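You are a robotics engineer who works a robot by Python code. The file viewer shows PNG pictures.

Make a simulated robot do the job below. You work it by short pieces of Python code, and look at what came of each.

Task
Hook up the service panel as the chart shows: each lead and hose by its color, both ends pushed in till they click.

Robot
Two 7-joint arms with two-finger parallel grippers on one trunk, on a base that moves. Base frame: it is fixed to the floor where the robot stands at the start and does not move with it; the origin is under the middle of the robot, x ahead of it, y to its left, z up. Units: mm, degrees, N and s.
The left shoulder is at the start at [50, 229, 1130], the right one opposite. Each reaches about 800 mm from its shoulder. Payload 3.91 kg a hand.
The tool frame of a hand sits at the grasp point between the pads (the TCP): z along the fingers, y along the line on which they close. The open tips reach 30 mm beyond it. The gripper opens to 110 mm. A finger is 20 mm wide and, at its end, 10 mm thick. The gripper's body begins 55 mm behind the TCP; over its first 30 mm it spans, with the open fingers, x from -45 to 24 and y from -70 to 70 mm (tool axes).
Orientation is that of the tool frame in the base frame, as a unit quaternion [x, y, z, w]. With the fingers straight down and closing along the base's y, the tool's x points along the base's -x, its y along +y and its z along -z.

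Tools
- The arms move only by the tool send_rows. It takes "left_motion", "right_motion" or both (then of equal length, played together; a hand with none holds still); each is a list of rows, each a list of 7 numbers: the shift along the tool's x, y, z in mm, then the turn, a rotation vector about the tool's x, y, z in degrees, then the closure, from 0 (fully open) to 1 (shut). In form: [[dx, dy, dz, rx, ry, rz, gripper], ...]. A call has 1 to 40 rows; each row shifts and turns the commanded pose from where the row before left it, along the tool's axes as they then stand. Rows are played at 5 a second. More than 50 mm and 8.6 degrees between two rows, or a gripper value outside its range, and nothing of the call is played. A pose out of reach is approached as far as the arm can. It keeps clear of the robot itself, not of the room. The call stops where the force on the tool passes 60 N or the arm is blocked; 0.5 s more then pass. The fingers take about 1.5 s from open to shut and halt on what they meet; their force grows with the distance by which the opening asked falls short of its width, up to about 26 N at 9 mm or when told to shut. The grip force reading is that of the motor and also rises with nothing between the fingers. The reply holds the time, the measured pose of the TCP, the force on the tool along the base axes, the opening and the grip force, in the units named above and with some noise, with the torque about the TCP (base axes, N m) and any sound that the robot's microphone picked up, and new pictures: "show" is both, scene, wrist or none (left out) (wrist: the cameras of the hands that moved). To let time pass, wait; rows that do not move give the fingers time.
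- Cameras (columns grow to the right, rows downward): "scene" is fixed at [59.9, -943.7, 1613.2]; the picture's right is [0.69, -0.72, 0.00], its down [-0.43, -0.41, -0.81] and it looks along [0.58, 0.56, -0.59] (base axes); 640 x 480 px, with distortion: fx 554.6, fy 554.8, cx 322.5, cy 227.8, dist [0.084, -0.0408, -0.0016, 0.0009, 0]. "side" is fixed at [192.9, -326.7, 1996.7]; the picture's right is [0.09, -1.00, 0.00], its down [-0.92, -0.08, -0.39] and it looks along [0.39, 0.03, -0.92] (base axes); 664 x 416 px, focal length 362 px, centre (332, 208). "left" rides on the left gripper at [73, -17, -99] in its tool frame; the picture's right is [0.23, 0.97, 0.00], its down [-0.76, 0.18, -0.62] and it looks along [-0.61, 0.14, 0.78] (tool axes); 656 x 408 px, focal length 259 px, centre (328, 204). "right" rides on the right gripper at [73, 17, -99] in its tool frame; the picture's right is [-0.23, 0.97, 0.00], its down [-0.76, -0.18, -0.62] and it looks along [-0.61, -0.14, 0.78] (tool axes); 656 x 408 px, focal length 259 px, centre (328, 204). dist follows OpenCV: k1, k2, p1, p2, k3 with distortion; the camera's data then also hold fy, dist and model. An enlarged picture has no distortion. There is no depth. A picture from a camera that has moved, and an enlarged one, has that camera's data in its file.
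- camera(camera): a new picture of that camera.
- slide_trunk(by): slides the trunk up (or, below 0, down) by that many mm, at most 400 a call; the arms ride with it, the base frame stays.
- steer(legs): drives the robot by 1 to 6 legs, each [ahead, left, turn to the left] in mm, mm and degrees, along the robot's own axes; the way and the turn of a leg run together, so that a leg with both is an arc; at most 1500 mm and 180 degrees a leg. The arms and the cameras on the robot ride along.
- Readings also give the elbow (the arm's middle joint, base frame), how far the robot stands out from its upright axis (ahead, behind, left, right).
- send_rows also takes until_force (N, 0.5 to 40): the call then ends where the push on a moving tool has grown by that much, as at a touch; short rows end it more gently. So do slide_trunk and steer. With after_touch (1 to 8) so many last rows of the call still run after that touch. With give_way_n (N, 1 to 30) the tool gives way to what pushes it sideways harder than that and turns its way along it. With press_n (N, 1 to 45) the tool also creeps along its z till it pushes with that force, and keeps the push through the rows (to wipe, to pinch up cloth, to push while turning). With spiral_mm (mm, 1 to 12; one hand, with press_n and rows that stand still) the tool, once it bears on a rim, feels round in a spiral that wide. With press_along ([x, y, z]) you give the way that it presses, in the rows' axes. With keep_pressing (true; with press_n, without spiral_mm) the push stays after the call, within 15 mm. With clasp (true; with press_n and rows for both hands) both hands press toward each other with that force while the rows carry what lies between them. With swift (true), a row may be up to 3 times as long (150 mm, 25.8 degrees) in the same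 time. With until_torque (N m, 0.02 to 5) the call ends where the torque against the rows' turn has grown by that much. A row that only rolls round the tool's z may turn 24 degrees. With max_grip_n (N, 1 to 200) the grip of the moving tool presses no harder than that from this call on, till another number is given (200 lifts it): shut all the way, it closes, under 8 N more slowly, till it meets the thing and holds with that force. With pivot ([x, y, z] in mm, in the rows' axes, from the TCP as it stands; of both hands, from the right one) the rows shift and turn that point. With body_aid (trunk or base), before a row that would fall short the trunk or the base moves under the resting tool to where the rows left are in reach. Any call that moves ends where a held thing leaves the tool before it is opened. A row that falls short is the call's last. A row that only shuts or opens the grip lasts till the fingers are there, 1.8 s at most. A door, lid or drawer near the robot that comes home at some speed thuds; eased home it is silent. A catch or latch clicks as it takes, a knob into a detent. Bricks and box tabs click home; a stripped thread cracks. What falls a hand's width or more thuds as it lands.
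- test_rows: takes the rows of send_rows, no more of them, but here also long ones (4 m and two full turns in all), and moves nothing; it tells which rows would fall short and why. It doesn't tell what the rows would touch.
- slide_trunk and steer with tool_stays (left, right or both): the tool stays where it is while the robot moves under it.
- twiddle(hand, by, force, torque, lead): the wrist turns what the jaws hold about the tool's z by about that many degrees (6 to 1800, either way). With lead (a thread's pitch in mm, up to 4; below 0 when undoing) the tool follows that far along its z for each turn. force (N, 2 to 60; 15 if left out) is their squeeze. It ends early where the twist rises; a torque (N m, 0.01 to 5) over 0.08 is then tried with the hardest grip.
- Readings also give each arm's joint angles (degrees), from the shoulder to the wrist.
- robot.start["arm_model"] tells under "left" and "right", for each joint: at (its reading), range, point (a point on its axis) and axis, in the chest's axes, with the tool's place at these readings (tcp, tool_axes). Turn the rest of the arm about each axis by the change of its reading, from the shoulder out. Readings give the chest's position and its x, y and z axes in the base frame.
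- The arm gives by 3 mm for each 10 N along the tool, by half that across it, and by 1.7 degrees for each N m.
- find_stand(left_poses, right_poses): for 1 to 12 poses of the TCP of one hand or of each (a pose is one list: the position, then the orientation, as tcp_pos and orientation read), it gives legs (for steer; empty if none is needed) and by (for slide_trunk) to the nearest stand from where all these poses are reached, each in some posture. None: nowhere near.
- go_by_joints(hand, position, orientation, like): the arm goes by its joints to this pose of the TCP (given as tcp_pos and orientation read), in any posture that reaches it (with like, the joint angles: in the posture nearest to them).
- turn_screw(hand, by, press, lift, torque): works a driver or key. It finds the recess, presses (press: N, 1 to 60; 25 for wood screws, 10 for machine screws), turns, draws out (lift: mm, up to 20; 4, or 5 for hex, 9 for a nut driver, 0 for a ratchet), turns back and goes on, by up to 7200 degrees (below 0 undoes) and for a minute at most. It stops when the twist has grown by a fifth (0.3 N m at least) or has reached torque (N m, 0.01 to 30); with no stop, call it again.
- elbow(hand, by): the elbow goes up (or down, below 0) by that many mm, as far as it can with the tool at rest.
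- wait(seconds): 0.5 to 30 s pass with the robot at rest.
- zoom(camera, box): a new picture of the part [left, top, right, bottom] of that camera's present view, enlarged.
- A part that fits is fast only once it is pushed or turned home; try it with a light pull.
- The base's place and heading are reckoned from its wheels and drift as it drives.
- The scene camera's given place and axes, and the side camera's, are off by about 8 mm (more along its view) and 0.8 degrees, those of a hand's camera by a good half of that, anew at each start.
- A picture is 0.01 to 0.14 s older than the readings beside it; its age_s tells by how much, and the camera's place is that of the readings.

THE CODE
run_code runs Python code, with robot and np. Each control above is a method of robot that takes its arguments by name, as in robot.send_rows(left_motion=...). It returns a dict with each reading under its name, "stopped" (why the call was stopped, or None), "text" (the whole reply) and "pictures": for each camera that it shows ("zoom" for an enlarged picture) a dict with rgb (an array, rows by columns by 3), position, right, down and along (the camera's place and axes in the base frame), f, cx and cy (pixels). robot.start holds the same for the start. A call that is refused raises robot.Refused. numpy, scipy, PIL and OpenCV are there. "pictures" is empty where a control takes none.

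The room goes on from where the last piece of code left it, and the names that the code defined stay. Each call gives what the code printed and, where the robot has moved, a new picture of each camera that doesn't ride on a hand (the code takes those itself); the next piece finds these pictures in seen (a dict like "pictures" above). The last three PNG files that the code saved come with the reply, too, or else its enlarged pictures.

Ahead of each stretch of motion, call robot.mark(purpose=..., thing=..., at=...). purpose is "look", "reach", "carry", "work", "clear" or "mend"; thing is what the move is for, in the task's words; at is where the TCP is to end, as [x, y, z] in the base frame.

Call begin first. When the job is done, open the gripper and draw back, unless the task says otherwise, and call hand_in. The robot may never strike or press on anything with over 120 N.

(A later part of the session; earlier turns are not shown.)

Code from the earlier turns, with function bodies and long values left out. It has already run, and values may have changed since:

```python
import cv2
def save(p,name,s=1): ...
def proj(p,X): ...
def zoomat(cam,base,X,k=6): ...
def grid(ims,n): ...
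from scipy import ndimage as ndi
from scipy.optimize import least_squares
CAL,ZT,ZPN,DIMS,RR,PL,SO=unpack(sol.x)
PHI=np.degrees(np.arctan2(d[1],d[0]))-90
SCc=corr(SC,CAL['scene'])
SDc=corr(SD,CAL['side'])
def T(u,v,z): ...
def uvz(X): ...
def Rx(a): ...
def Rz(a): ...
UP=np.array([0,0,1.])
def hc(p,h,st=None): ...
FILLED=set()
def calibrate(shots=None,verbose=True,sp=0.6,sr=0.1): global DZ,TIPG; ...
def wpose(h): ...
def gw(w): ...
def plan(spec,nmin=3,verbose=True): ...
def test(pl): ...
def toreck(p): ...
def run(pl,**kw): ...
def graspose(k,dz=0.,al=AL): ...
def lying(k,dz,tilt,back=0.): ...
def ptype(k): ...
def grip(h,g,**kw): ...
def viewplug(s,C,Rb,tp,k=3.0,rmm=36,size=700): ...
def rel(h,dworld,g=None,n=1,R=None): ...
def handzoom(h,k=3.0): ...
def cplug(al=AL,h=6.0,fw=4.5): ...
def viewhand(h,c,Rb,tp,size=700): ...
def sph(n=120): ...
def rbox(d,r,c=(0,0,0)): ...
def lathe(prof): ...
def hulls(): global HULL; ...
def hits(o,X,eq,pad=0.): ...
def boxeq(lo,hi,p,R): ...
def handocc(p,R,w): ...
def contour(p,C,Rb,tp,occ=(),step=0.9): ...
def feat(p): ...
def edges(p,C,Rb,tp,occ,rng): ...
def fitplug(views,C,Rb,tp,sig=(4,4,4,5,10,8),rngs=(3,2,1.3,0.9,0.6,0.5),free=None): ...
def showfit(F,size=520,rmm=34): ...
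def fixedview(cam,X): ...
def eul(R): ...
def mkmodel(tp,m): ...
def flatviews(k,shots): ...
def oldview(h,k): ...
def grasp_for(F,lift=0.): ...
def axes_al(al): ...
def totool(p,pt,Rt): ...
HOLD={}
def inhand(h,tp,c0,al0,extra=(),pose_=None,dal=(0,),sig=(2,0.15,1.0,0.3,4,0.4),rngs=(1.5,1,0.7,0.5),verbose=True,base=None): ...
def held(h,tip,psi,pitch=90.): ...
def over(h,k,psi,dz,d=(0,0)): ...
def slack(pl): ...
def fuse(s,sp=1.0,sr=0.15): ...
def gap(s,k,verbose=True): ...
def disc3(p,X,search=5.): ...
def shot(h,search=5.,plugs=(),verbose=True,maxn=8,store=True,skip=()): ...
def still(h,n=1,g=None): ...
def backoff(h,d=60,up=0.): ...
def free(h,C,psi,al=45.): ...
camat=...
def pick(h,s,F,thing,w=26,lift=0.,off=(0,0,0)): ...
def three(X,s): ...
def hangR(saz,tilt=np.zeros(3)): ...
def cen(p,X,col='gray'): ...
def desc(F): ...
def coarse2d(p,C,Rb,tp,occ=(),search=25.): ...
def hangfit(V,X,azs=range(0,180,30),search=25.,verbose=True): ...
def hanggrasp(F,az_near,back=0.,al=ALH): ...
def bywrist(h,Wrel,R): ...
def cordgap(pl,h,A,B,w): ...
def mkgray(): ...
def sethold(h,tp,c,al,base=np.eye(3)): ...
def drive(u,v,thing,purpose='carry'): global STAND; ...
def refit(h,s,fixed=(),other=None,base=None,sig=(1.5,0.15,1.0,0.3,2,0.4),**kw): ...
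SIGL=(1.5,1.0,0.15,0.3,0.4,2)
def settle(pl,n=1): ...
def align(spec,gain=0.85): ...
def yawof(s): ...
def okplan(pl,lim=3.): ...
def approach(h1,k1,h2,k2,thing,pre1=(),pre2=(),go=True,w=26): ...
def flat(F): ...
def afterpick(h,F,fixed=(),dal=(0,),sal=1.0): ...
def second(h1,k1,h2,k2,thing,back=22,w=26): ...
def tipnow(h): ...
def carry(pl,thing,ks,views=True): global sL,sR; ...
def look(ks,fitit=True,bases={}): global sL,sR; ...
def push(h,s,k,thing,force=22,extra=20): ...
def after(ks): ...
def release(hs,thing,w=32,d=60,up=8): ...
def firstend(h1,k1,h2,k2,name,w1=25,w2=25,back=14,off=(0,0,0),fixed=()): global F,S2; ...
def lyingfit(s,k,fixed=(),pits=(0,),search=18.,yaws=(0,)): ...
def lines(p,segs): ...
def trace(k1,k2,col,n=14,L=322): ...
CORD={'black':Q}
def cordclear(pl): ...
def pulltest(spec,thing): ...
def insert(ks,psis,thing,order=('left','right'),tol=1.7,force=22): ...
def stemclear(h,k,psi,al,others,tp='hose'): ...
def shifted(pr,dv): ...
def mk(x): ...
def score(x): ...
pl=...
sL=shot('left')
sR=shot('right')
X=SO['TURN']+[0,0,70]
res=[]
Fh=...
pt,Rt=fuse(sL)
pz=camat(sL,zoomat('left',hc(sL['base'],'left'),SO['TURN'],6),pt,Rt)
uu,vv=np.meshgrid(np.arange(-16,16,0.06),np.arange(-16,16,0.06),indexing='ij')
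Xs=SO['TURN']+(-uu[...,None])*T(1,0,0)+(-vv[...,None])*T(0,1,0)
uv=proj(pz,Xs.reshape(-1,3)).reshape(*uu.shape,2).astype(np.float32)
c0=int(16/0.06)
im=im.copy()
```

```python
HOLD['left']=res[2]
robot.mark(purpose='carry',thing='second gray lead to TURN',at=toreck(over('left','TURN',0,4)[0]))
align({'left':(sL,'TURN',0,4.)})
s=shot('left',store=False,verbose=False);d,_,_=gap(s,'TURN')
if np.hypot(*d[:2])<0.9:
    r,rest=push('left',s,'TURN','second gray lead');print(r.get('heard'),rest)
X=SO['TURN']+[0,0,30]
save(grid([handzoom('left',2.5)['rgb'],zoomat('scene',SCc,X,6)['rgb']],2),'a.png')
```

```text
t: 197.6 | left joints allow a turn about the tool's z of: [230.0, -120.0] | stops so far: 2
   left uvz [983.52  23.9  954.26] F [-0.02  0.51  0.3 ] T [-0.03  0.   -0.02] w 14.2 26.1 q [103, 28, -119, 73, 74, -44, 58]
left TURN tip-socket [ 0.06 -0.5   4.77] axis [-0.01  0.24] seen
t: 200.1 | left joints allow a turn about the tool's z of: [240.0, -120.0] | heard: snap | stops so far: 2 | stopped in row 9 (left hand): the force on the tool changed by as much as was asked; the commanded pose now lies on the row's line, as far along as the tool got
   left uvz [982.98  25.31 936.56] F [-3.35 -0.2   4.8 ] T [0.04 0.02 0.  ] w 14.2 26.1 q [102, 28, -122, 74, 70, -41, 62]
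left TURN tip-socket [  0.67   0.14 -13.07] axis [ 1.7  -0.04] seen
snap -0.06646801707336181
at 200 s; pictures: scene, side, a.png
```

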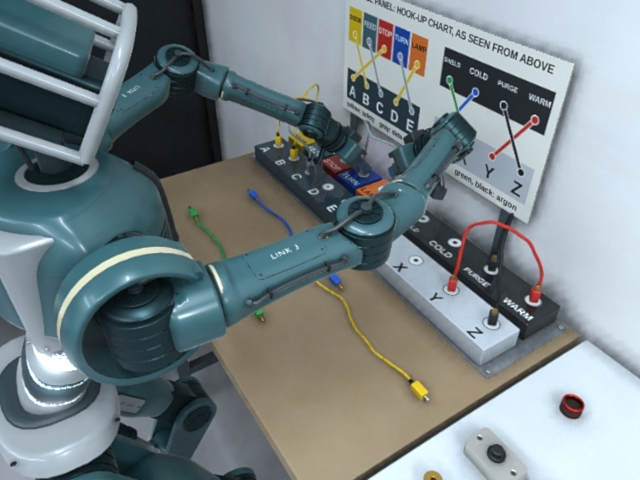

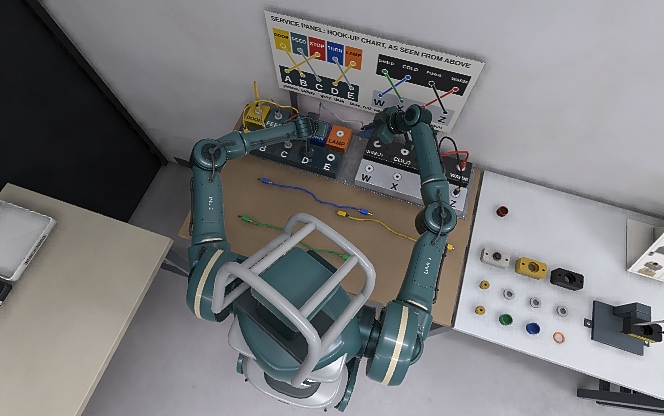

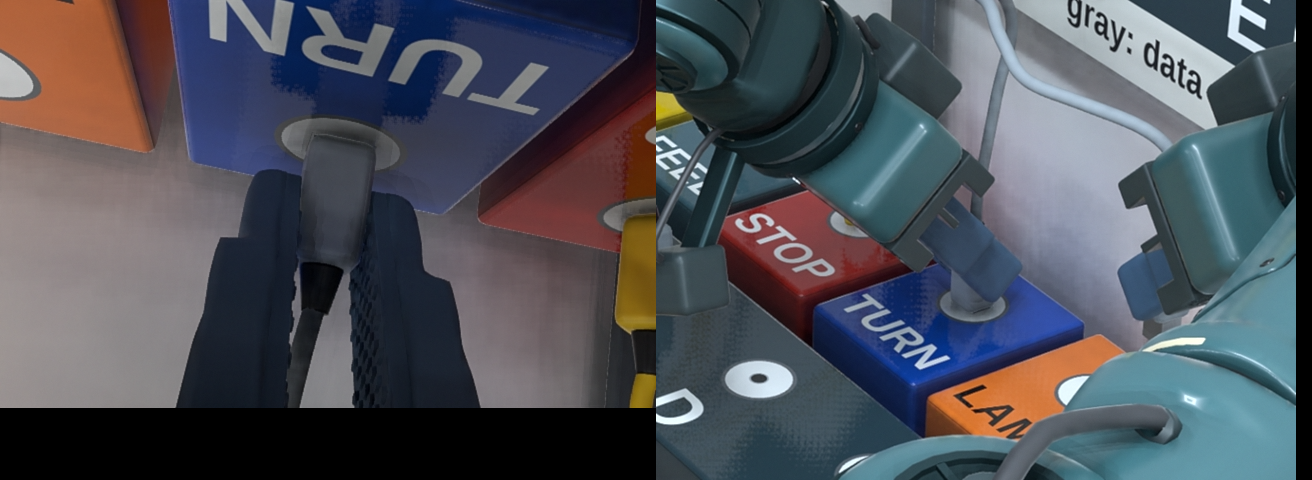

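```python
FILLED.add('TURN')
pulltest({'left':'TURN'},'second gray lead')
print(PL['y2a'],uvz(np.r_[PL['y2a'][:2],0]),PL['y2a'][2]-PHI)
b=backoff('left',65,8)
pl=plan({'left':dict(wps=[b,(b[0]+T(-120,0,15),b[1])],g=gw(32)),
         'right':dict(wps=[held('right',T(905,-90,950),89),held('right',T(893,-58,928),90),over('right','E',90,9)],delay=3)})
cordclear(pl);print(okplan(pl))
```

```text
t: 201.0 | left joints allow a turn about the tool's z of: [240.0, -120.0] | stops so far: 2
   left uvz [983.52  25.23 936.86] F [-1.77  0.08 -8.  ] T [0.02 0.18 0.03] w 14.2 26.1 q [102, 28, -121, 74, 71, -42, 61]
left TURN tip-socket [  0.54   0.16 -12.92] axis [1.   0.06] seen
[ 659.61 -318.09   75.89] [ 716.15 -152.92    0.  ] 89.58500396802049
left 9 rows; least clearance {'body': ('C', 40.0), 'wrist': ('C', 79.1), 'cam': ('panel', 47.9), 'fing': ('TURN', 6.5)}
right 9 rows; least clearance {'body': ('chart', 34.0), 'wrist': ('chart', 52.0), 'cam': ('panel', 50.1), 'fing': ('panel', 26.8)}
hand gap 63
left cords {'gray1': (42, 0)}
right cords {}
every row is in reach
True
at 201 s; pictures: scene, side, 1417_zoom.png, 1418_zoom.png, 1419_zoom.png
```

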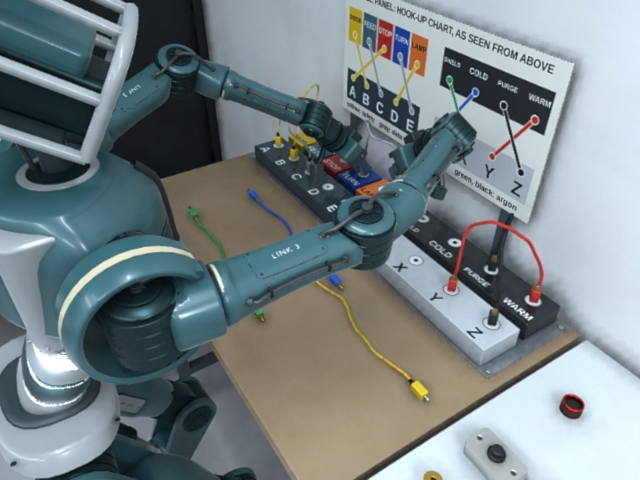

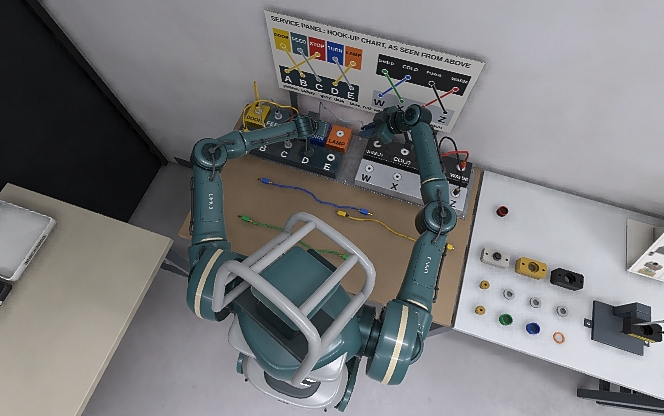

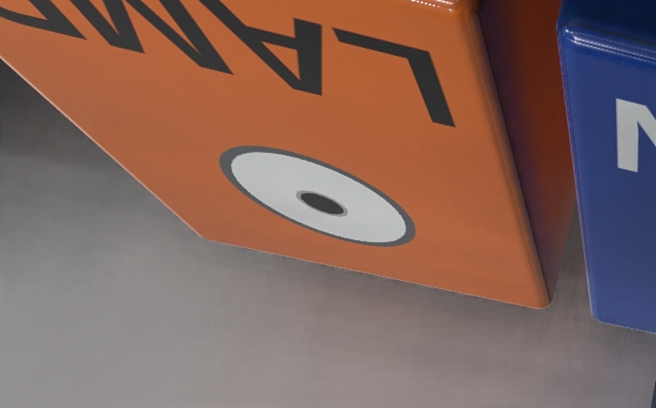

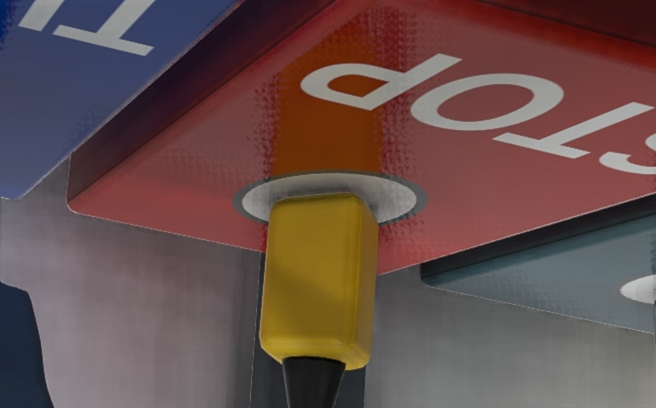

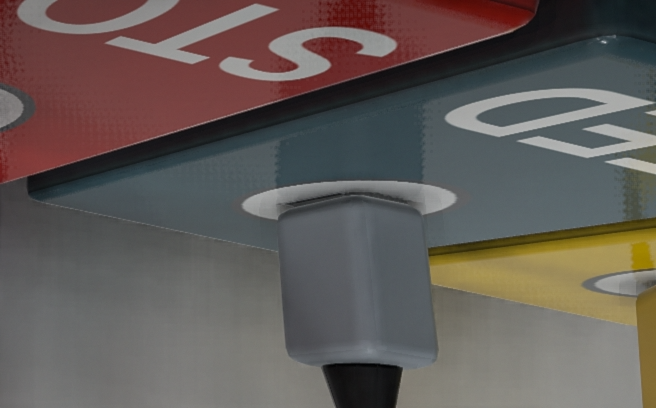

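```python
release(['left'],'second gray lead',d=65,up=8)
b=wpose('left')
pl=plan({'left':dict(wps=[(b[0]+T(-125,-5,15),Rz(-8)@b[1])],g=gw(32)),
         'right':dict(wps=[held('right',T(905,-90,950),89),held('right',T(893,-58,928),90),over('right','E',90,9)],delay=1)})
cordclear(pl)
if okplan(pl):
    robot.mark(purpose='carry',thing='second gray lead to E',at=toreck(pl['right']['P'][-1]));run(settle(pl,2))
    sL=shot('left');sR=shot('right');calibrate(verbose=False)
    print(HOLD['right']['C'],HOLD['right']['al'],HOLD['right']['tip'],HOLD['right']['R'])
    gap(sR,'E')
    X=SO['E']+[0,0,70]
    save(grid([sL['base']['rgb'],sR['base']['rgb'],zoomat('scene',SCc,X,3.5)['rgb'],zoomat('side',SDc,X,4)['rgb']],2),'b.png')
```

```text
t: 204.5 | left joints allow a turn about the tool's z of: [240.0, -110.0] | stops so far: 2
   left uvz [941.19  24.79 997.46] F [-0.25 -0.68  1.1 ] T [ 0.01 -0.01  0.03] w 31.7 0.1 q [112, 34, -121, 88, 71, -49, 65]
   off left [ 0.54 -0.83  3.81] 0.63
left 7 rows; least clearance {'body': ('C', 84.9), 'wrist': ('C', 135.5), 'cam': ('panel', 107.9), 'fing': ('TURN', 49.1)}
right 7 rows; least clearance {'body': ('chart', 34.2), 'wrist': ('chart', 52.2), 'cam': ('panel', 50.1), 'fing': ('panel', 26.8)}
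hand gap 59
left cords {'gray1': (55, 1)}
right cords {}
every row is in reach
t: 206.5 | left joints allow a turn about the tool's z of: [250.0, -110.0] | right joints allow a turn about the tool's z of: [240.0, -110.0] | stops so far: 2
   left uvz [ 817.01   16.74 1013.06] F [0.39 0.09 1.2 ] T [ 0.02 -0.03  0.01] w 31.7 0.0 q [120, 50, -121, 119, 62, -55, 72]
   right uvz [890.97 -81.08 953.66] F [0.05 0.63 0.5 ] T [0.02 0.   0.04] w 14.0 26.0 q [83, 5, -85, 48, 119, -60, -57]
   off left [ 0.32 -2.64  0.11] 0.42
   off right [-0.54 -4.32  0.  ] 0.28
left D:1.007/1.0 E:1.007/0.8 C:1.006/0.7 B:1.005/0.7 W:1.009/1.0 TURN:1.002/0.7 LAMP:1.003/1.0 STOP:1.001/0.7 
right E:1.012/0.9 LAMP:1.010/1.0 TURN:1.008/0.7 STOP:1.001/0.6 
[-1.94 -0.05 28.93] 44.75247716688973 [17.07 -0.22 48.1 ] [[ 0.7  -0.    0.71]
 [-0.01 -1.    0.  ]
 [ 0.71 -0.   -0.7 ]]
right E tip-socket [-0.36 -3.29  9.08] axis [0.14 0.  ] seen
at 207 s; pictures: scene, side, b.png
```

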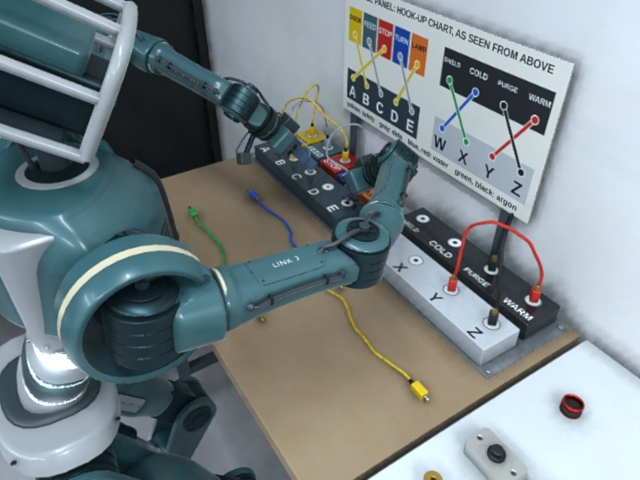

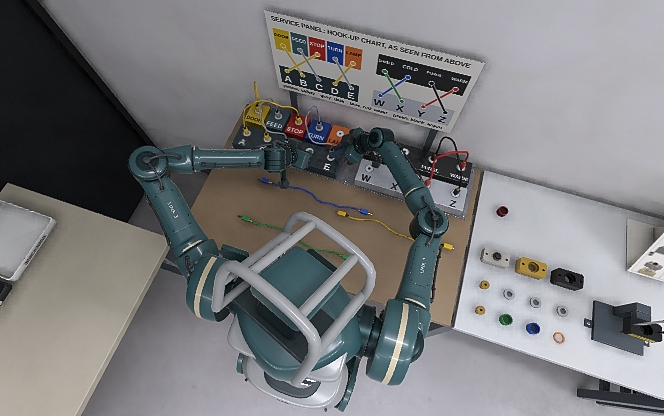

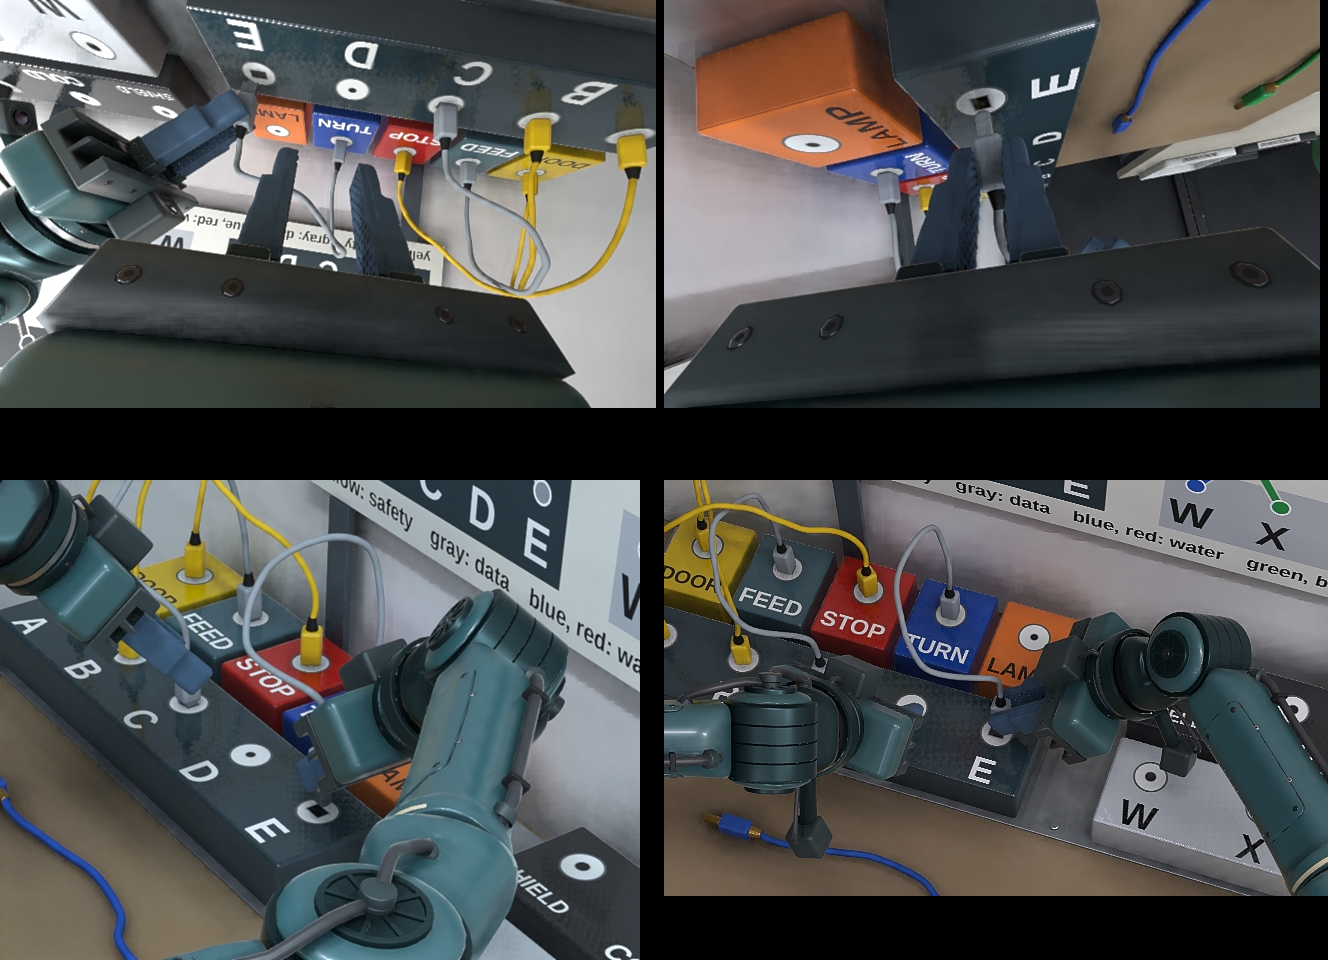

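```python
H0=dict(HOLD['right'])
Fh=refit('right',sR,fixed=['scene'],other=sL,base=Rx(180),sig=(1.0,0.15,0.5,0.3,1.0,0.4)) if HOLD['right']['R'][1,1]*axes_al(45)[1,1]<0 else refit('right',sR,fixed=['scene'],other=sL,sig=(1.0,0.15,0.5,0.3,1.0,0.4))
gap(sR,'E')
pt,Rt=fuse(sR);pz=camat(sR,zoomat('right',hc(sR['base'],'right'),SO['E'],6),pt,Rt)
Xs=SO['E']+(-uu[...,None])*T(1,0,0)+(-vv[...,None])*T(0,1,0)
uv=proj(pz,Xs.reshape(-1,3)).reshape(*uu.shape,2).astype(np.float32)
im=cv2.remap(pz['rgb'],uv[...,0],uv[...,1],cv2.INTER_CUBIC).copy();im[c0,:]=(255,0,255);im[:,c0]=(255,0,255)
save(grid(showfit(Fh,534,42)+[im],2),'a.png')
```

```text
right c [-1.5  -0.07 28.74] alpha 45.1 ay 0.001 tip [17.63 -0.05 47.79] sd [0.23 0.31 0.25] shift [-0.09  0.01 -0.11  0.3  -0.15  0.11] [0.84, 0.89, 0.83]
right E tip-socket [-0.53 -3.91  8.9 ] axis [-0.25 -0.38] seen
at 207 s; pictures: a.png
```

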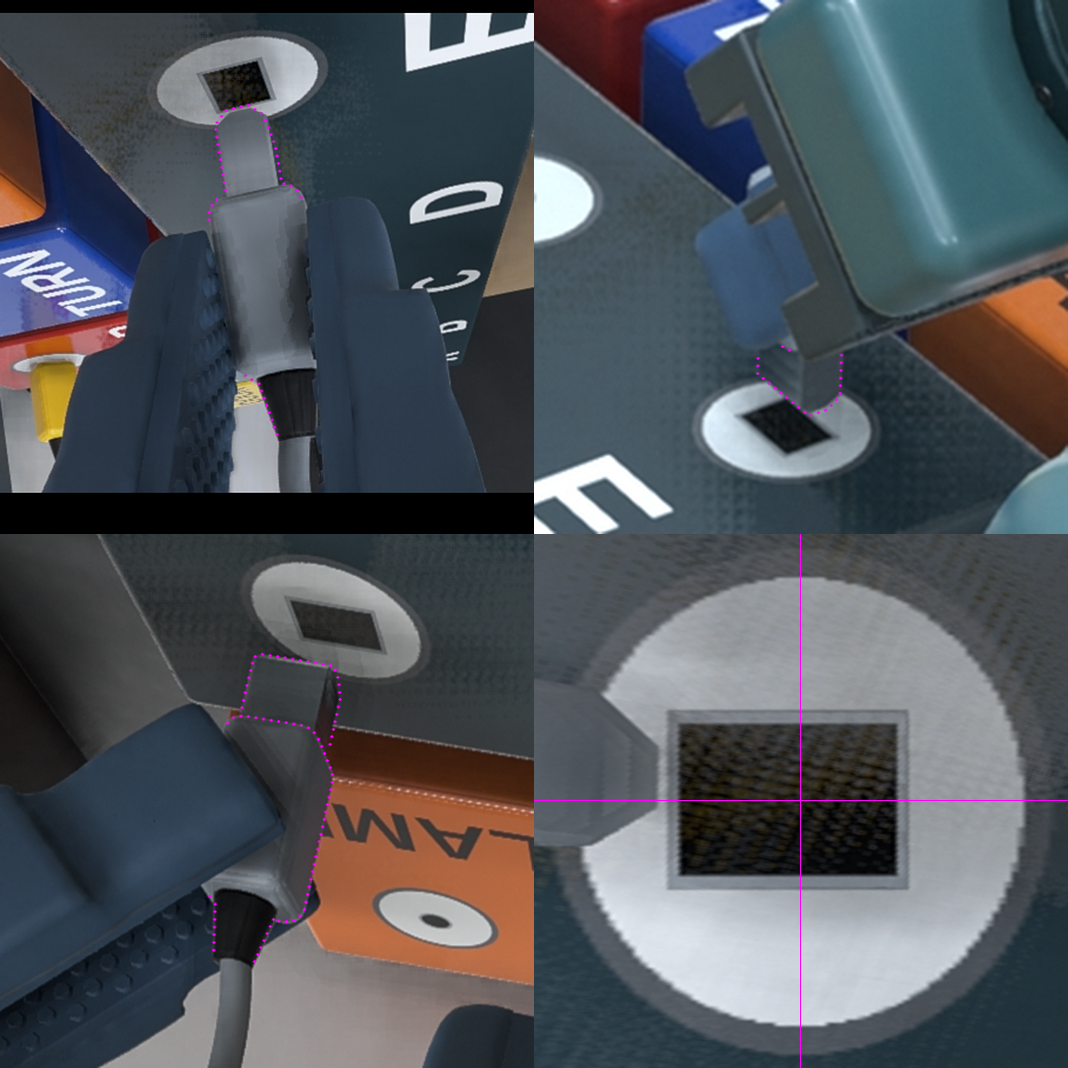

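```python
robot.mark(purpose='carry',thing='second gray lead to E',at=toreck(over('right','E',90,4)[0]))
align({'right':(sR,'E',90,4.)},gain=0.9)
s=shot('right',store=False,verbose=False);d,_,_=gap(s,'E')
if np.hypot(*d[:2])<1.0:
    r,rest=push('right',s,'E','second gray lead');print(r.get('heard'),rest)
    if r.get('heard') and -2<rest<1:
        FILLED.add('E');pulltest({'right':'E'},'second gray lead')
X=SO['E']+[0,0,30]
save(grid([handzoom('right',2.5)['rgb'],zoomat('left',hc(robot.camera(camera='left')['pictures']['left'],'left'),SO['E']+[0,0,15],4)['rgb']],2),'a.png')
```

```text
t: 207.4 | right joints allow a turn about the tool's z of: [240.0, -110.0] | stops so far: 2
   right uvz [893.74 -75.46 950.7 ] F [0.12 0.34 0.7 ] T [0.   0.   0.01] w 14.0 25.5 q [83, 4, -85, 46, 119, -60, -58]
right E tip-socket [0.9  0.87 5.85] axis [0.   0.07] seen
at 207 s; pictures: scene, side, a.png
```

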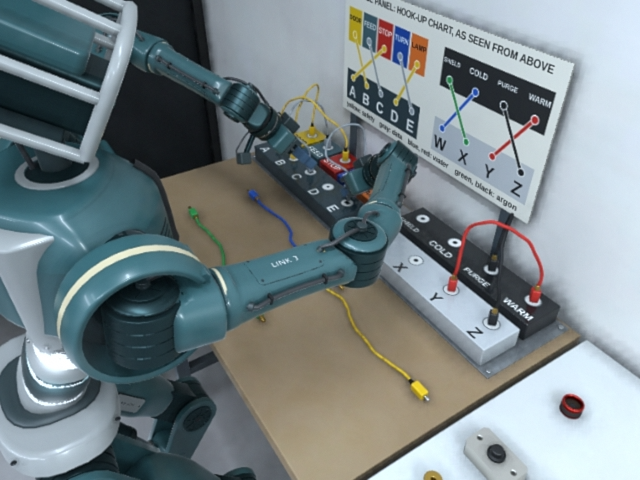

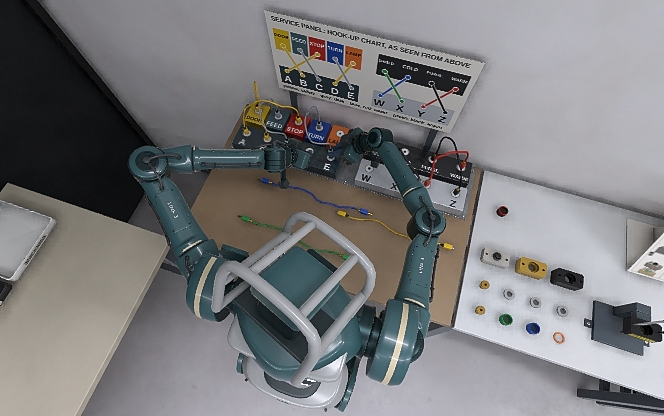

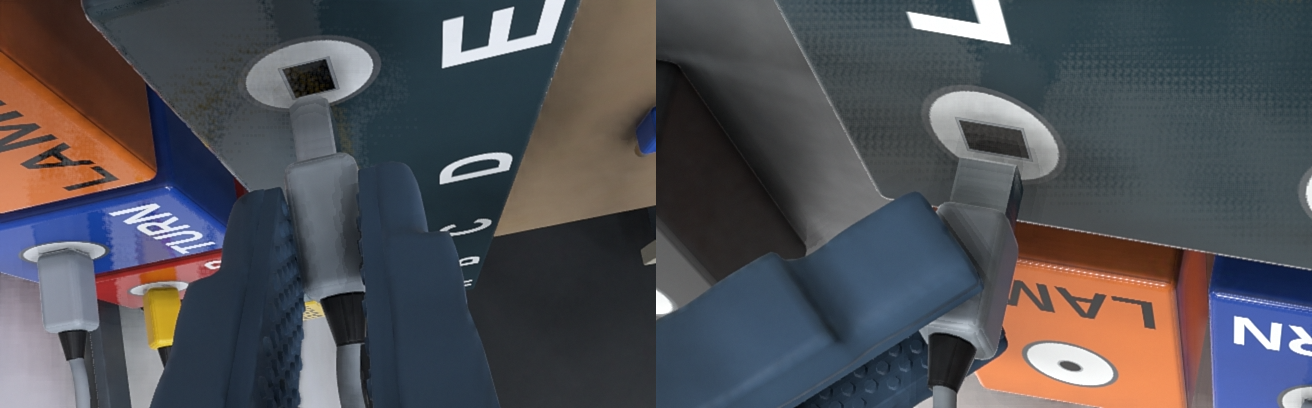

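```python
s=shot('right',store=False,verbose=False);d,_,_=gap(s,'E')
r,rest=push('right',s,'E','second gray lead');print(r.get('heard'),rest)
if r.get('heard') and -2<rest<1:
    FILLED.add('E');pulltest({'right':'E'},'second gray lead')
save(grid([handzoom('right',2.5)['rgb'],zoomat('left',hc(robot.camera(camera='left')['pictures']['left'],'left'),SO['E']+[0,0,15],4)['rgb']],2),'a.png')
```

```text
right E tip-socket [0.9  0.88 5.85] axis [0.   0.07] seen
t: 209.9 | right joints allow a turn about the tool's z of: [240.0, -110.0] | heard: snap | stops so far: 2 | stopped in row 10 (right hand): the force on the tool changed by as much as was asked; the commanded pose now lies on the row's line, as far along as the tool got
   right uvz [892.39 -77.11 931.1 ] F [ 0.44 -2.67  4.  ] T [-0.02  0.04  0.06] w 14.0 25.8 q [80, 4, -84, 46, 117, -59, -60]
right E tip-socket [  0.32   0.56 -13.31] axis [0.22 0.56] seen
snap -0.3122223510215463
t: 210.7 | right joints allow a turn about the tool's z of: [240.0, -110.0] | stops so far: 2
   right uvz [892.37 -76.6  931.5 ] F [ 2.51 -1.45 -6.4 ] T [-0.13 -0.15 -0.08] w 14.0 26.3 q [81, 4, -84, 47, 117, -59, -58]
right E tip-socket [  0.25   0.45 -13.27] axis [ 0.14 -0.27] seen
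at 211 s; pictures: scene, side, a.png
```

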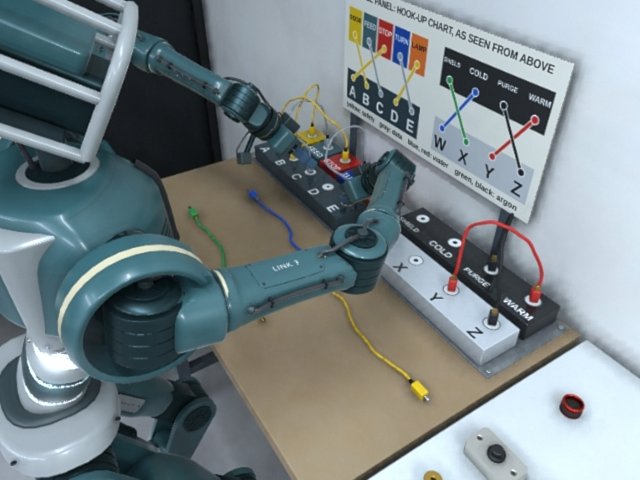

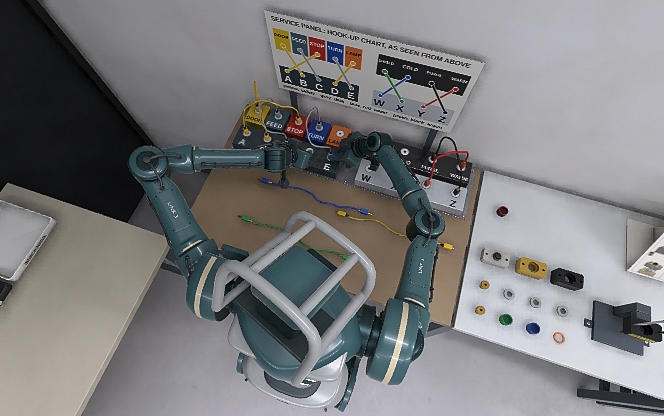

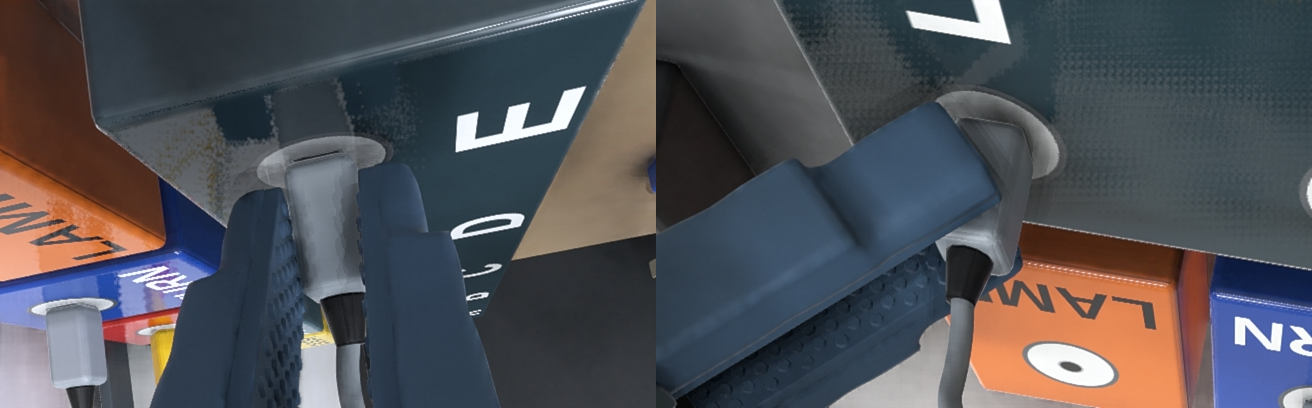

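```python
release(['right'],'second gray lead',d=65,up=8)
Q,P,c=trace('TURN','E','gray');print(c,np.round([uvz(q) for q in Q]))
ims=[]
for p in P:
    im=p['rgb'].copy()
    for uv in proj(p,Q): cv2.circle(im,tuple(int(a) for a in uv),3,(255,0,255),-1)
    ims.append(im)
save(grid(ims,2),'a.png')
for k in ['y2a','y2b','bl1','bl2','gr1','gr2']: print(k,uvz(np.r_[PL[k][:2],0])[:2],PL[k][2]-PHI)
print(approach('left','y2a','right','y2b','second yellow lead',go=False,w=23))
print(approach('right','y2b','left','y2a','second yellow lead',go=False,w=23))
```

```text
t: 213.2 | right joints allow a turn about the tool's z of: [240.0, -120.0] | stops so far: 2
   right uvz [ 894.21 -119.22  990.  ] F [-0.1  -0.44  0.  ] T [-0.    0.02 -0.03] w 32.2 0.0 q [85, 12, -81, 55, 117, -64, -55]
   off right [1.11 2.26 4.35] 0.13
23.679188591300832 [[ 997.   25.  936.]
 [1001.   25.  959.]
 [1005.   25.  981.]
 [1007.   23. 1004.]
 [1005.   18. 1027.]
 [ 996.   12. 1046.]
 [ 980.    4. 1060.]
 [ 959.   -4. 1062.]
 [ 938.   -9. 1054.]
 [ 923.  -14. 1036.]
 [ 912.  -18. 1016.]
 [ 899.  -21.  996.]
 [ 892.  -29.  976.]
 [ 891.  -42.  956.]
 [ 892.  -55.  936.]]
y2a [ 716.15 -152.92] 89.58500396802049
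y2b [ 715.88 -515.  ] -89.85874567363771
bl1 [749.87 140.03] 90.19858516565664
bl2 [ 747.22 -222.49] -90.98878567542977
gr1 [596.63 146.7 ] 87.03120789207013
gr2 [ 576.14 -214.97] -92.99108299491321
left 18 rows; least clearance {'body': ('table', 68.9), 'wrist': ('table', 109.9), 'cam': ('table', 160.1), 'fing': ('table', 33.5)}
right 18 rows; least clearance {'body': ('chart', 92.1), 'wrist': ('chart', 105.4), 'cam': ('panel', 87.7), 'fing': ('E', 48.9)}
hand gap 87
every row is in reach
False
right 15 rows; least clearance {'body': ('table', 68.9), 'wrist': ('chart', 106.8), 'cam': ('panel', 89.8), 'fing': ('table', 33.5)}
left 15 rows; least clearance {'body': ('C', 150.7), 'wrist': ('C', 207.2), 'cam': ('table', 163.6), 'fing': ('E', 79.9)}
hand gap 87
every row is in reach
False
at 213 s; pictures: scene, side, a.png
```

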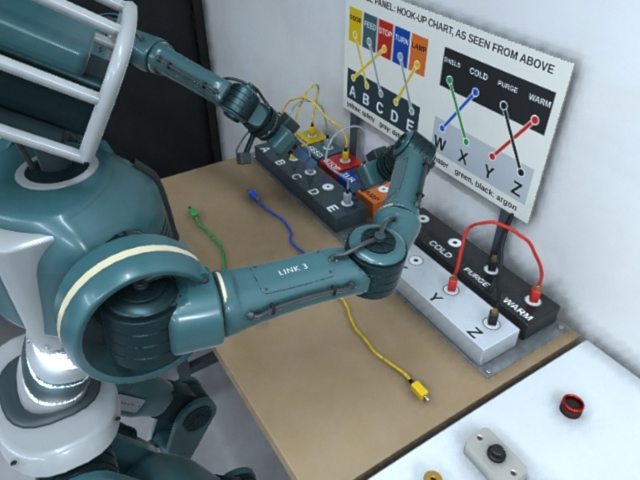

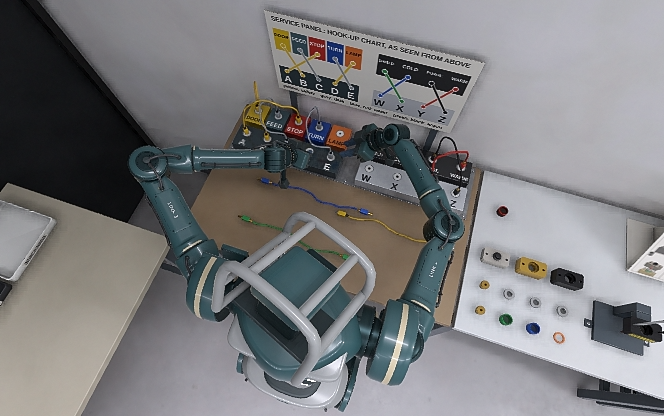

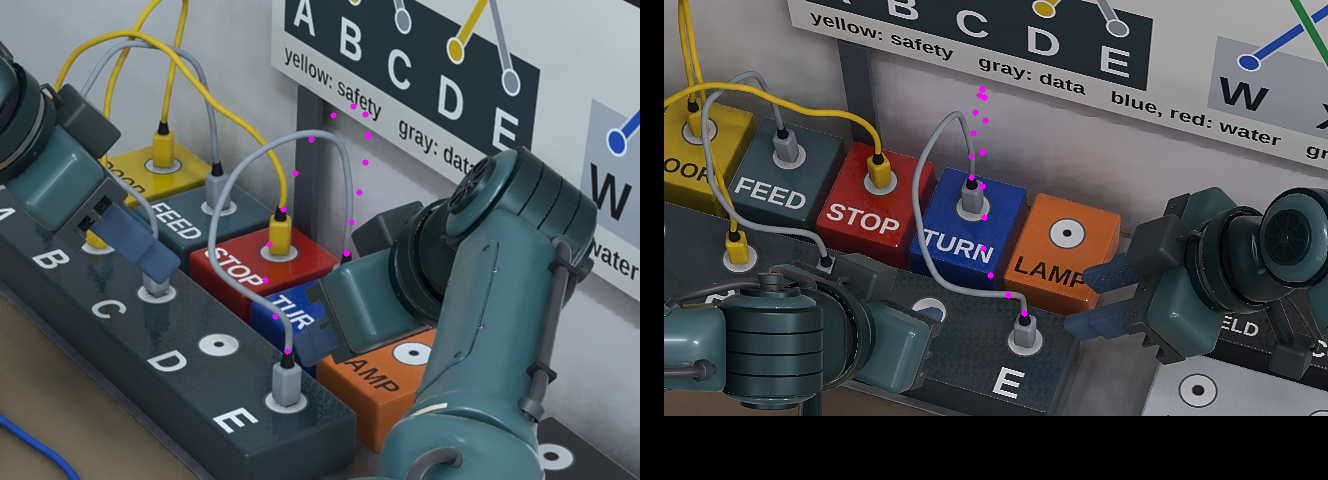

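```python
def tracepts(k1,k2,P,pts,n=14,L=322):
    X=(SO[k1]+SO[k2])/2+[0,0,85];D=[]
    for p,q in zip(P,pts):
        m=np.zeros(p['rgb'].shape[:2],np.uint8);cv2.polylines(m,[np.array(q,np.int32)],False,1,1)
        D.append(ndi.distance_transform_edt(m==0)*((X-p['position'])@p['along'])/p['f'])
    A,B=SO[k1]+[0,0,38],SO[k2]+[0,0,38];t=np.linspace(0,1,n+1)[1:-1,None];nrm=np.cross(B-A,UP);nrm/=np.linalg.norm(nrm);out=[]
    def f(x):
        Q=np.r_[[A-[0,0,L/n]],[A],x.reshape(-1,3),[B],[B-[0,0,L/n]]];r=[(np.linalg.norm(np.diff(Q[1:-1],axis=0),axis=1)-L/n)/1.0,np.diff(Q,2,axis=0).ravel()/8]
        for p,d in zip(P,D): uv=proj(p,Q[2:-2]);r.append(ndi.map_coordinates(d,[uv[:,1],uv[:,0]],order=1,mode='nearest')/1.5)
        return np.concatenate(r)
    for lean in(-50,-25,0,25,50):
        h=(UP*np.cos(np.radians(lean))+nrm*np.sin(np.radians(lean)))*125;o=least_squares(f,(A+(B-A)*(1-np.cos(np.pi*t))/2+h*np.sin(np.pi*t)).ravel(),max_nfev=60,diff_step=1e-4);out.append((o.cost,np.r_[[A],o.x.reshape(-1,3),[B]]))
    c,Q=min(out,key=lambda a:a[0]);return Q,c
def showQ(Q,P):
    ims=[]
    for p in P:
        im=p['rgb'].copy()
        for uv in proj(p,Q): cv2.circle(im,tuple(int(a) for a in uv),3,(255,0,255),-1)
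        ims.append(im)
    save(grid(ims,2),'a.png')
p1=[(288,352),(285,318),(255,292),(225,268),(213,230),(222,185),(250,150),(290,134),(325,135),(345,165),(349,220),(347,255)]
p2=[(a-664,b) for a,b in [(1025,315),(1020,297),(985,292),(945,282),(922,255),(917,200),(925,150),(945,120),(960,114),(972,130),(973,175)]]
Q,c=tracepts('TURN','E',P,[p1,p2]);print(c,np.round([uvz(q) for q in Q]).tolist());showQ(Q,P);CORD['gray2']=Q
print({k:np.round([uvz(q) for q in v[::2]]).astype(int).tolist() for k,v in CORD.items()})
```

```text
26.68601842040726 [[997.0, 25.0, 936.0], [1005.0, 31.0, 958.0], [1012.0, 45.0, 976.0], [1003.0, 41.0, 997.0], [989.0, 36.0, 1015.0], [971.0, 35.0, 1029.0], [949.0, 36.0, 1034.0], [926.0, 34.0, 1032.0], [905.0, 31.0, 1022.0], [889.0, 23.0, 1007.0], [878.0, 10.0, 992.0], [875.0, -9.0, 980.0], [882.0, -29.0, 971.0], [892.0, -46.0, 958.0], [892.0, -55.0, 936.0]]
{'black': [[997, -395, 936], [1004, -395, 982], [1000, -402, 1026], [972, -422, 1054], [935, -447, 1048], [907, -471, 1021], [894, -487, 981], [892, -495, 936]], 'gray1': [[997, 185, 936], [997, 201, 985], [965, 204, 1020], [924, 200, 1040], [884, 180, 1030], [863, 147, 1008], [880, 116, 979], [892, 105, 936]], 'yellow1': [[997, 266, 936], [1007, 267, 981], [1009, 261, 1026], [983, 242, 1056], [944, 220, 1053], [914, 204, 1023], [899, 189, 981], [892, 185, 936]], 'red': [[997, -495, 936], [991, -492, 981], [975, -480, 1022], [951, -454, 1052], [928, -416, 1056], [910, -389, 1026], [899, -391, 981], [892, -395, 936]], 'gray2': [[997, 25, 936], [1012, 45, 976], [989, 36, 1015], [949, 36, 1034], [905, 31, 1022], [878, 10, 992], [882, -29, 971], [892, -55, 936]]}
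at 213 s; pictures: a.png
```

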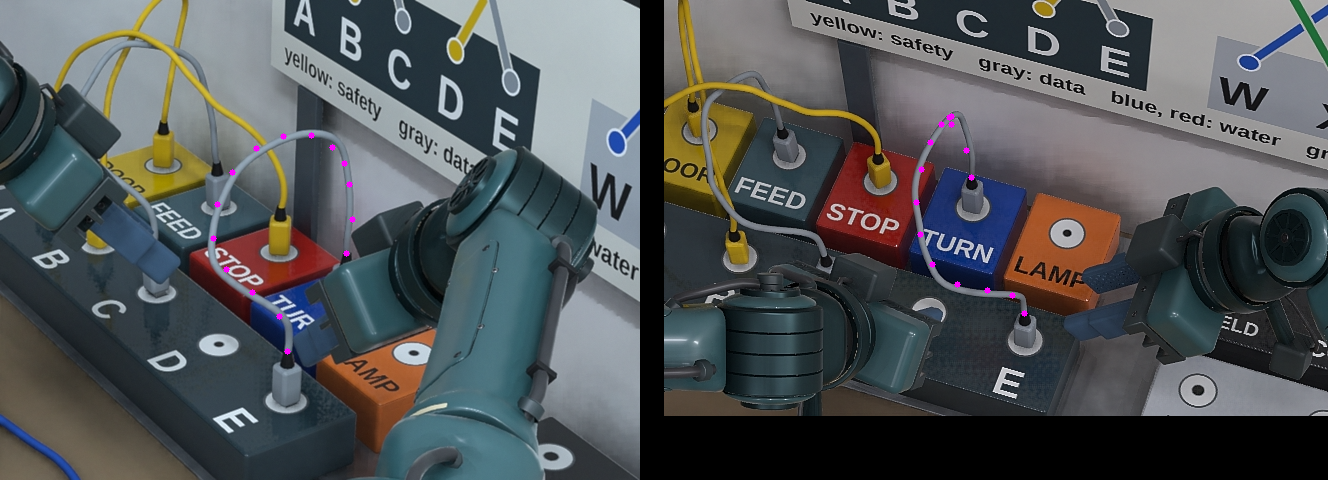

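```python
CORD['yellow3']=trace('STOP','A','yellow')[0]
preR=[free('right',T(790,-270,1000),85,25)]
pl=plan({'left':dict(wps=[lying('y2a',110,30,15),graspose('y2a',32)],g=gw(23)),'right':dict(wps=preR+[lying('y2b',110,8,-15)],g=gw(25))})
cordclear(pl);print(okplan(pl))
pl0=plan({'left':dict(wps=[lying('y2a',110,30,15),graspose('y2a',32)],g=gw(23)),'right':dict(wps=[lying('y2b',110,8,-15)],g=gw(25))})
cordclear(pl0);print(okplan(pl0))
for q in (pl,pl0): print(np.round([uvz(p) for p in q['right']['P'][::2]]).tolist(),np.round([uvz(R[:,2]) for R in q['right']['R'][::2]],1).tolist())
```

```text
left 18 rows; least clearance {'body': ('table', 68.9), 'wrist': ('table', 109.9), 'cam': ('table', 160.1), 'fing': ('table', 33.5)}
right 18 rows; least clearance {'body': ('chart', 93.2), 'wrist': ('chart', 106.6), 'cam': ('panel', 88.6), 'fing': ('E', 49.5)}
hand gap 87
left cords {'gray2': (21, 0)}
right cords {'gray2': (30, 0)}
every row is in reach
True
left 18 rows; least clearance {'body': ('table', 68.9), 'wrist': ('table', 109.9), 'cam': ('table', 160.1), 'fing': ('table', 33.5)}
right 18 rows; least clearance {'body': ('chart', 92.1), 'wrist': ('chart', 105.4), 'cam': ('panel', 87.7), 'fing': ('E', 49.0)}
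hand gap 87
left cords {'gray2': (21, 0)}
right cords {'red': (57, 9), 'gray2': (30, 0)}
every row is in reach
True
[[894.0, -120.0, 989.0], [879.0, -143.0, 994.0], [849.0, -190.0, 1005.0], [820.0, -238.0, 1014.0], [794.0, -287.0, 1019.0], [774.0, -339.0, 1018.0], [756.0, -393.0, 1014.0], [740.0, -447.0, 1008.0], [724.0, -501.0, 1002.0], [716.0, -529.0, 999.0]] [[0.0, 0.7, -0.7], [0.0, 0.7, -0.7], [0.0, 0.6, -0.8], [0.0, 0.5, -0.9], [0.0, 0.4, -0.9], [0.0, 0.3, -1.0], [0.0, 0.2, -1.0], [0.0, 0.1, -1.0], [0.0, -0.1, -1.0], [0.0, -0.1, -1.0]]
[[894.0, -120.0, 989.0], [883.0, -145.0, 990.0], [861.0, -196.0, 991.0], [838.0, -247.0, 992.0], [816.0, -299.0, 994.0], [794.0, -350.0, 995.0], [772.0, -401.0, 996.0], [749.0, -452.0, 997.0], [727.0, -503.0, 999.0], [716.0, -529.0, 999.0]] [[0.0, 0.7, -0.7], [0.0, 0.7, -0.7], [0.0, 0.6, -0.8], [0.0, 0.5, -0.9], [0.0, 0.4, -0.9], [0.0, 0.3, -1.0], [0.0, 0.1, -1.0], [0.0, 0.0, -1.0], [0.0, -0.1, -1.0], [0.0, -0.1, -1.0]]
at 213 s; pictures: scene, side, 1519_zoom.png, 1520_zoom.png
```

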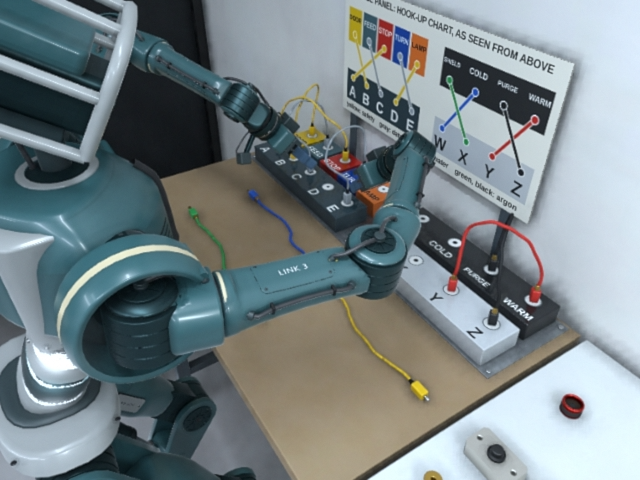

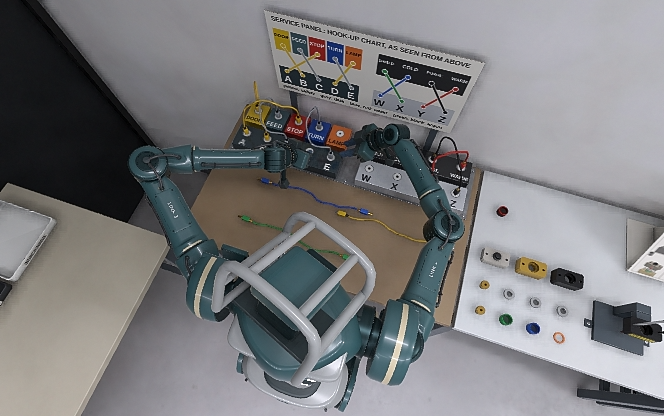

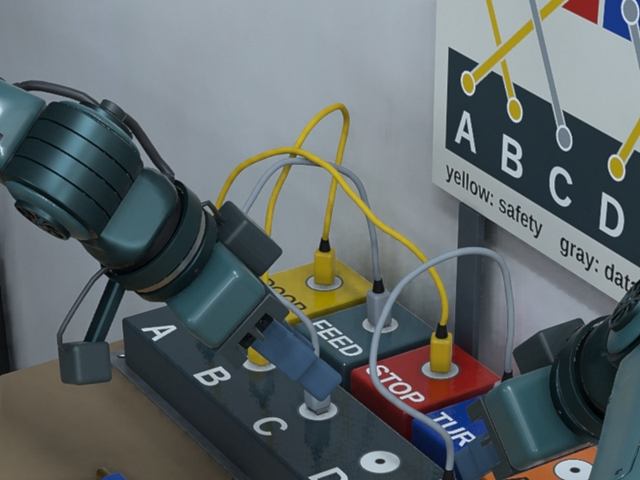

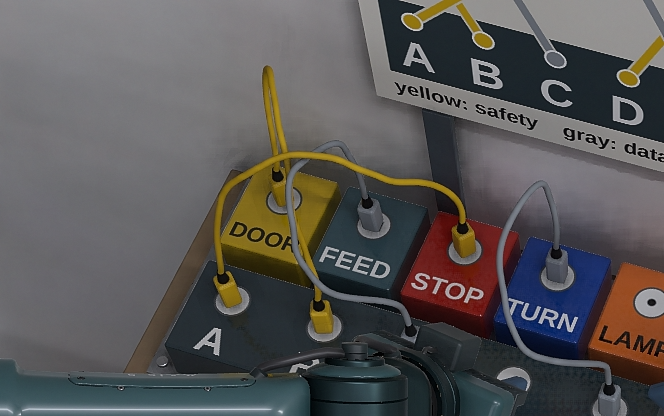

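```python
t=plan({'left':dict(wps=[lying('y2a',110,30,15),graspose('y2a',32),graspose('y2a',0),lying('y2a',22,30,4),lying('y2a',42,-5,24)],g=gw(23)),'right':dict(wps=[lying('y2b',110,8,-15),lying('y2b',75,38,0),graspose('y2b',32),graspose('y2b',0)],g=gw(25))},verbose=False)
if 'every' in test(t)['text']:
    robot.mark(purpose='reach',thing='second yellow lead',at=toreck(pl0['left']['P'][-1]));run(settle(pl0))
    s=shot('left');F=lyingfit(s,'y2a');save(grid(showfit(F,640,50)+[s['base']['rgb']],2),'a.png')
```

```text
every row is in reach
t: 217.4 | left joints allow a turn about the tool's z of: [160.0, -180.0] | right joints allow a turn about the tool's z of: [220.0, -120.0] | stops so far: 2
   left uvz [ 716.57 -170.62  916.1 ] F [-0.56 -0.65 -0.9 ] T [-0.01 -0.01  0.  ] w 23.0 0.0 q [104, -18, -125, 70, 109, -104, -13]
   right uvz [ 716.24 -528.68  997.6 ] F [-1.38 -0.23  0.4 ] T [-0.02  0.    0.01] w 25.0 0.0 q [108, 69, -101, 110, 92, -98, -50]
   off left [0.65 1.25 1.04] 0.2
   off right [ 0.89 -0.02 -1.57] 0.27
left E:1.001/0.7 
y2a [ 716.45 -152.19  860.03] [89.25 -0.46 -0.69] [-0.  0.] [0.95]
at 217 s; pictures: scene, side, a.png
```

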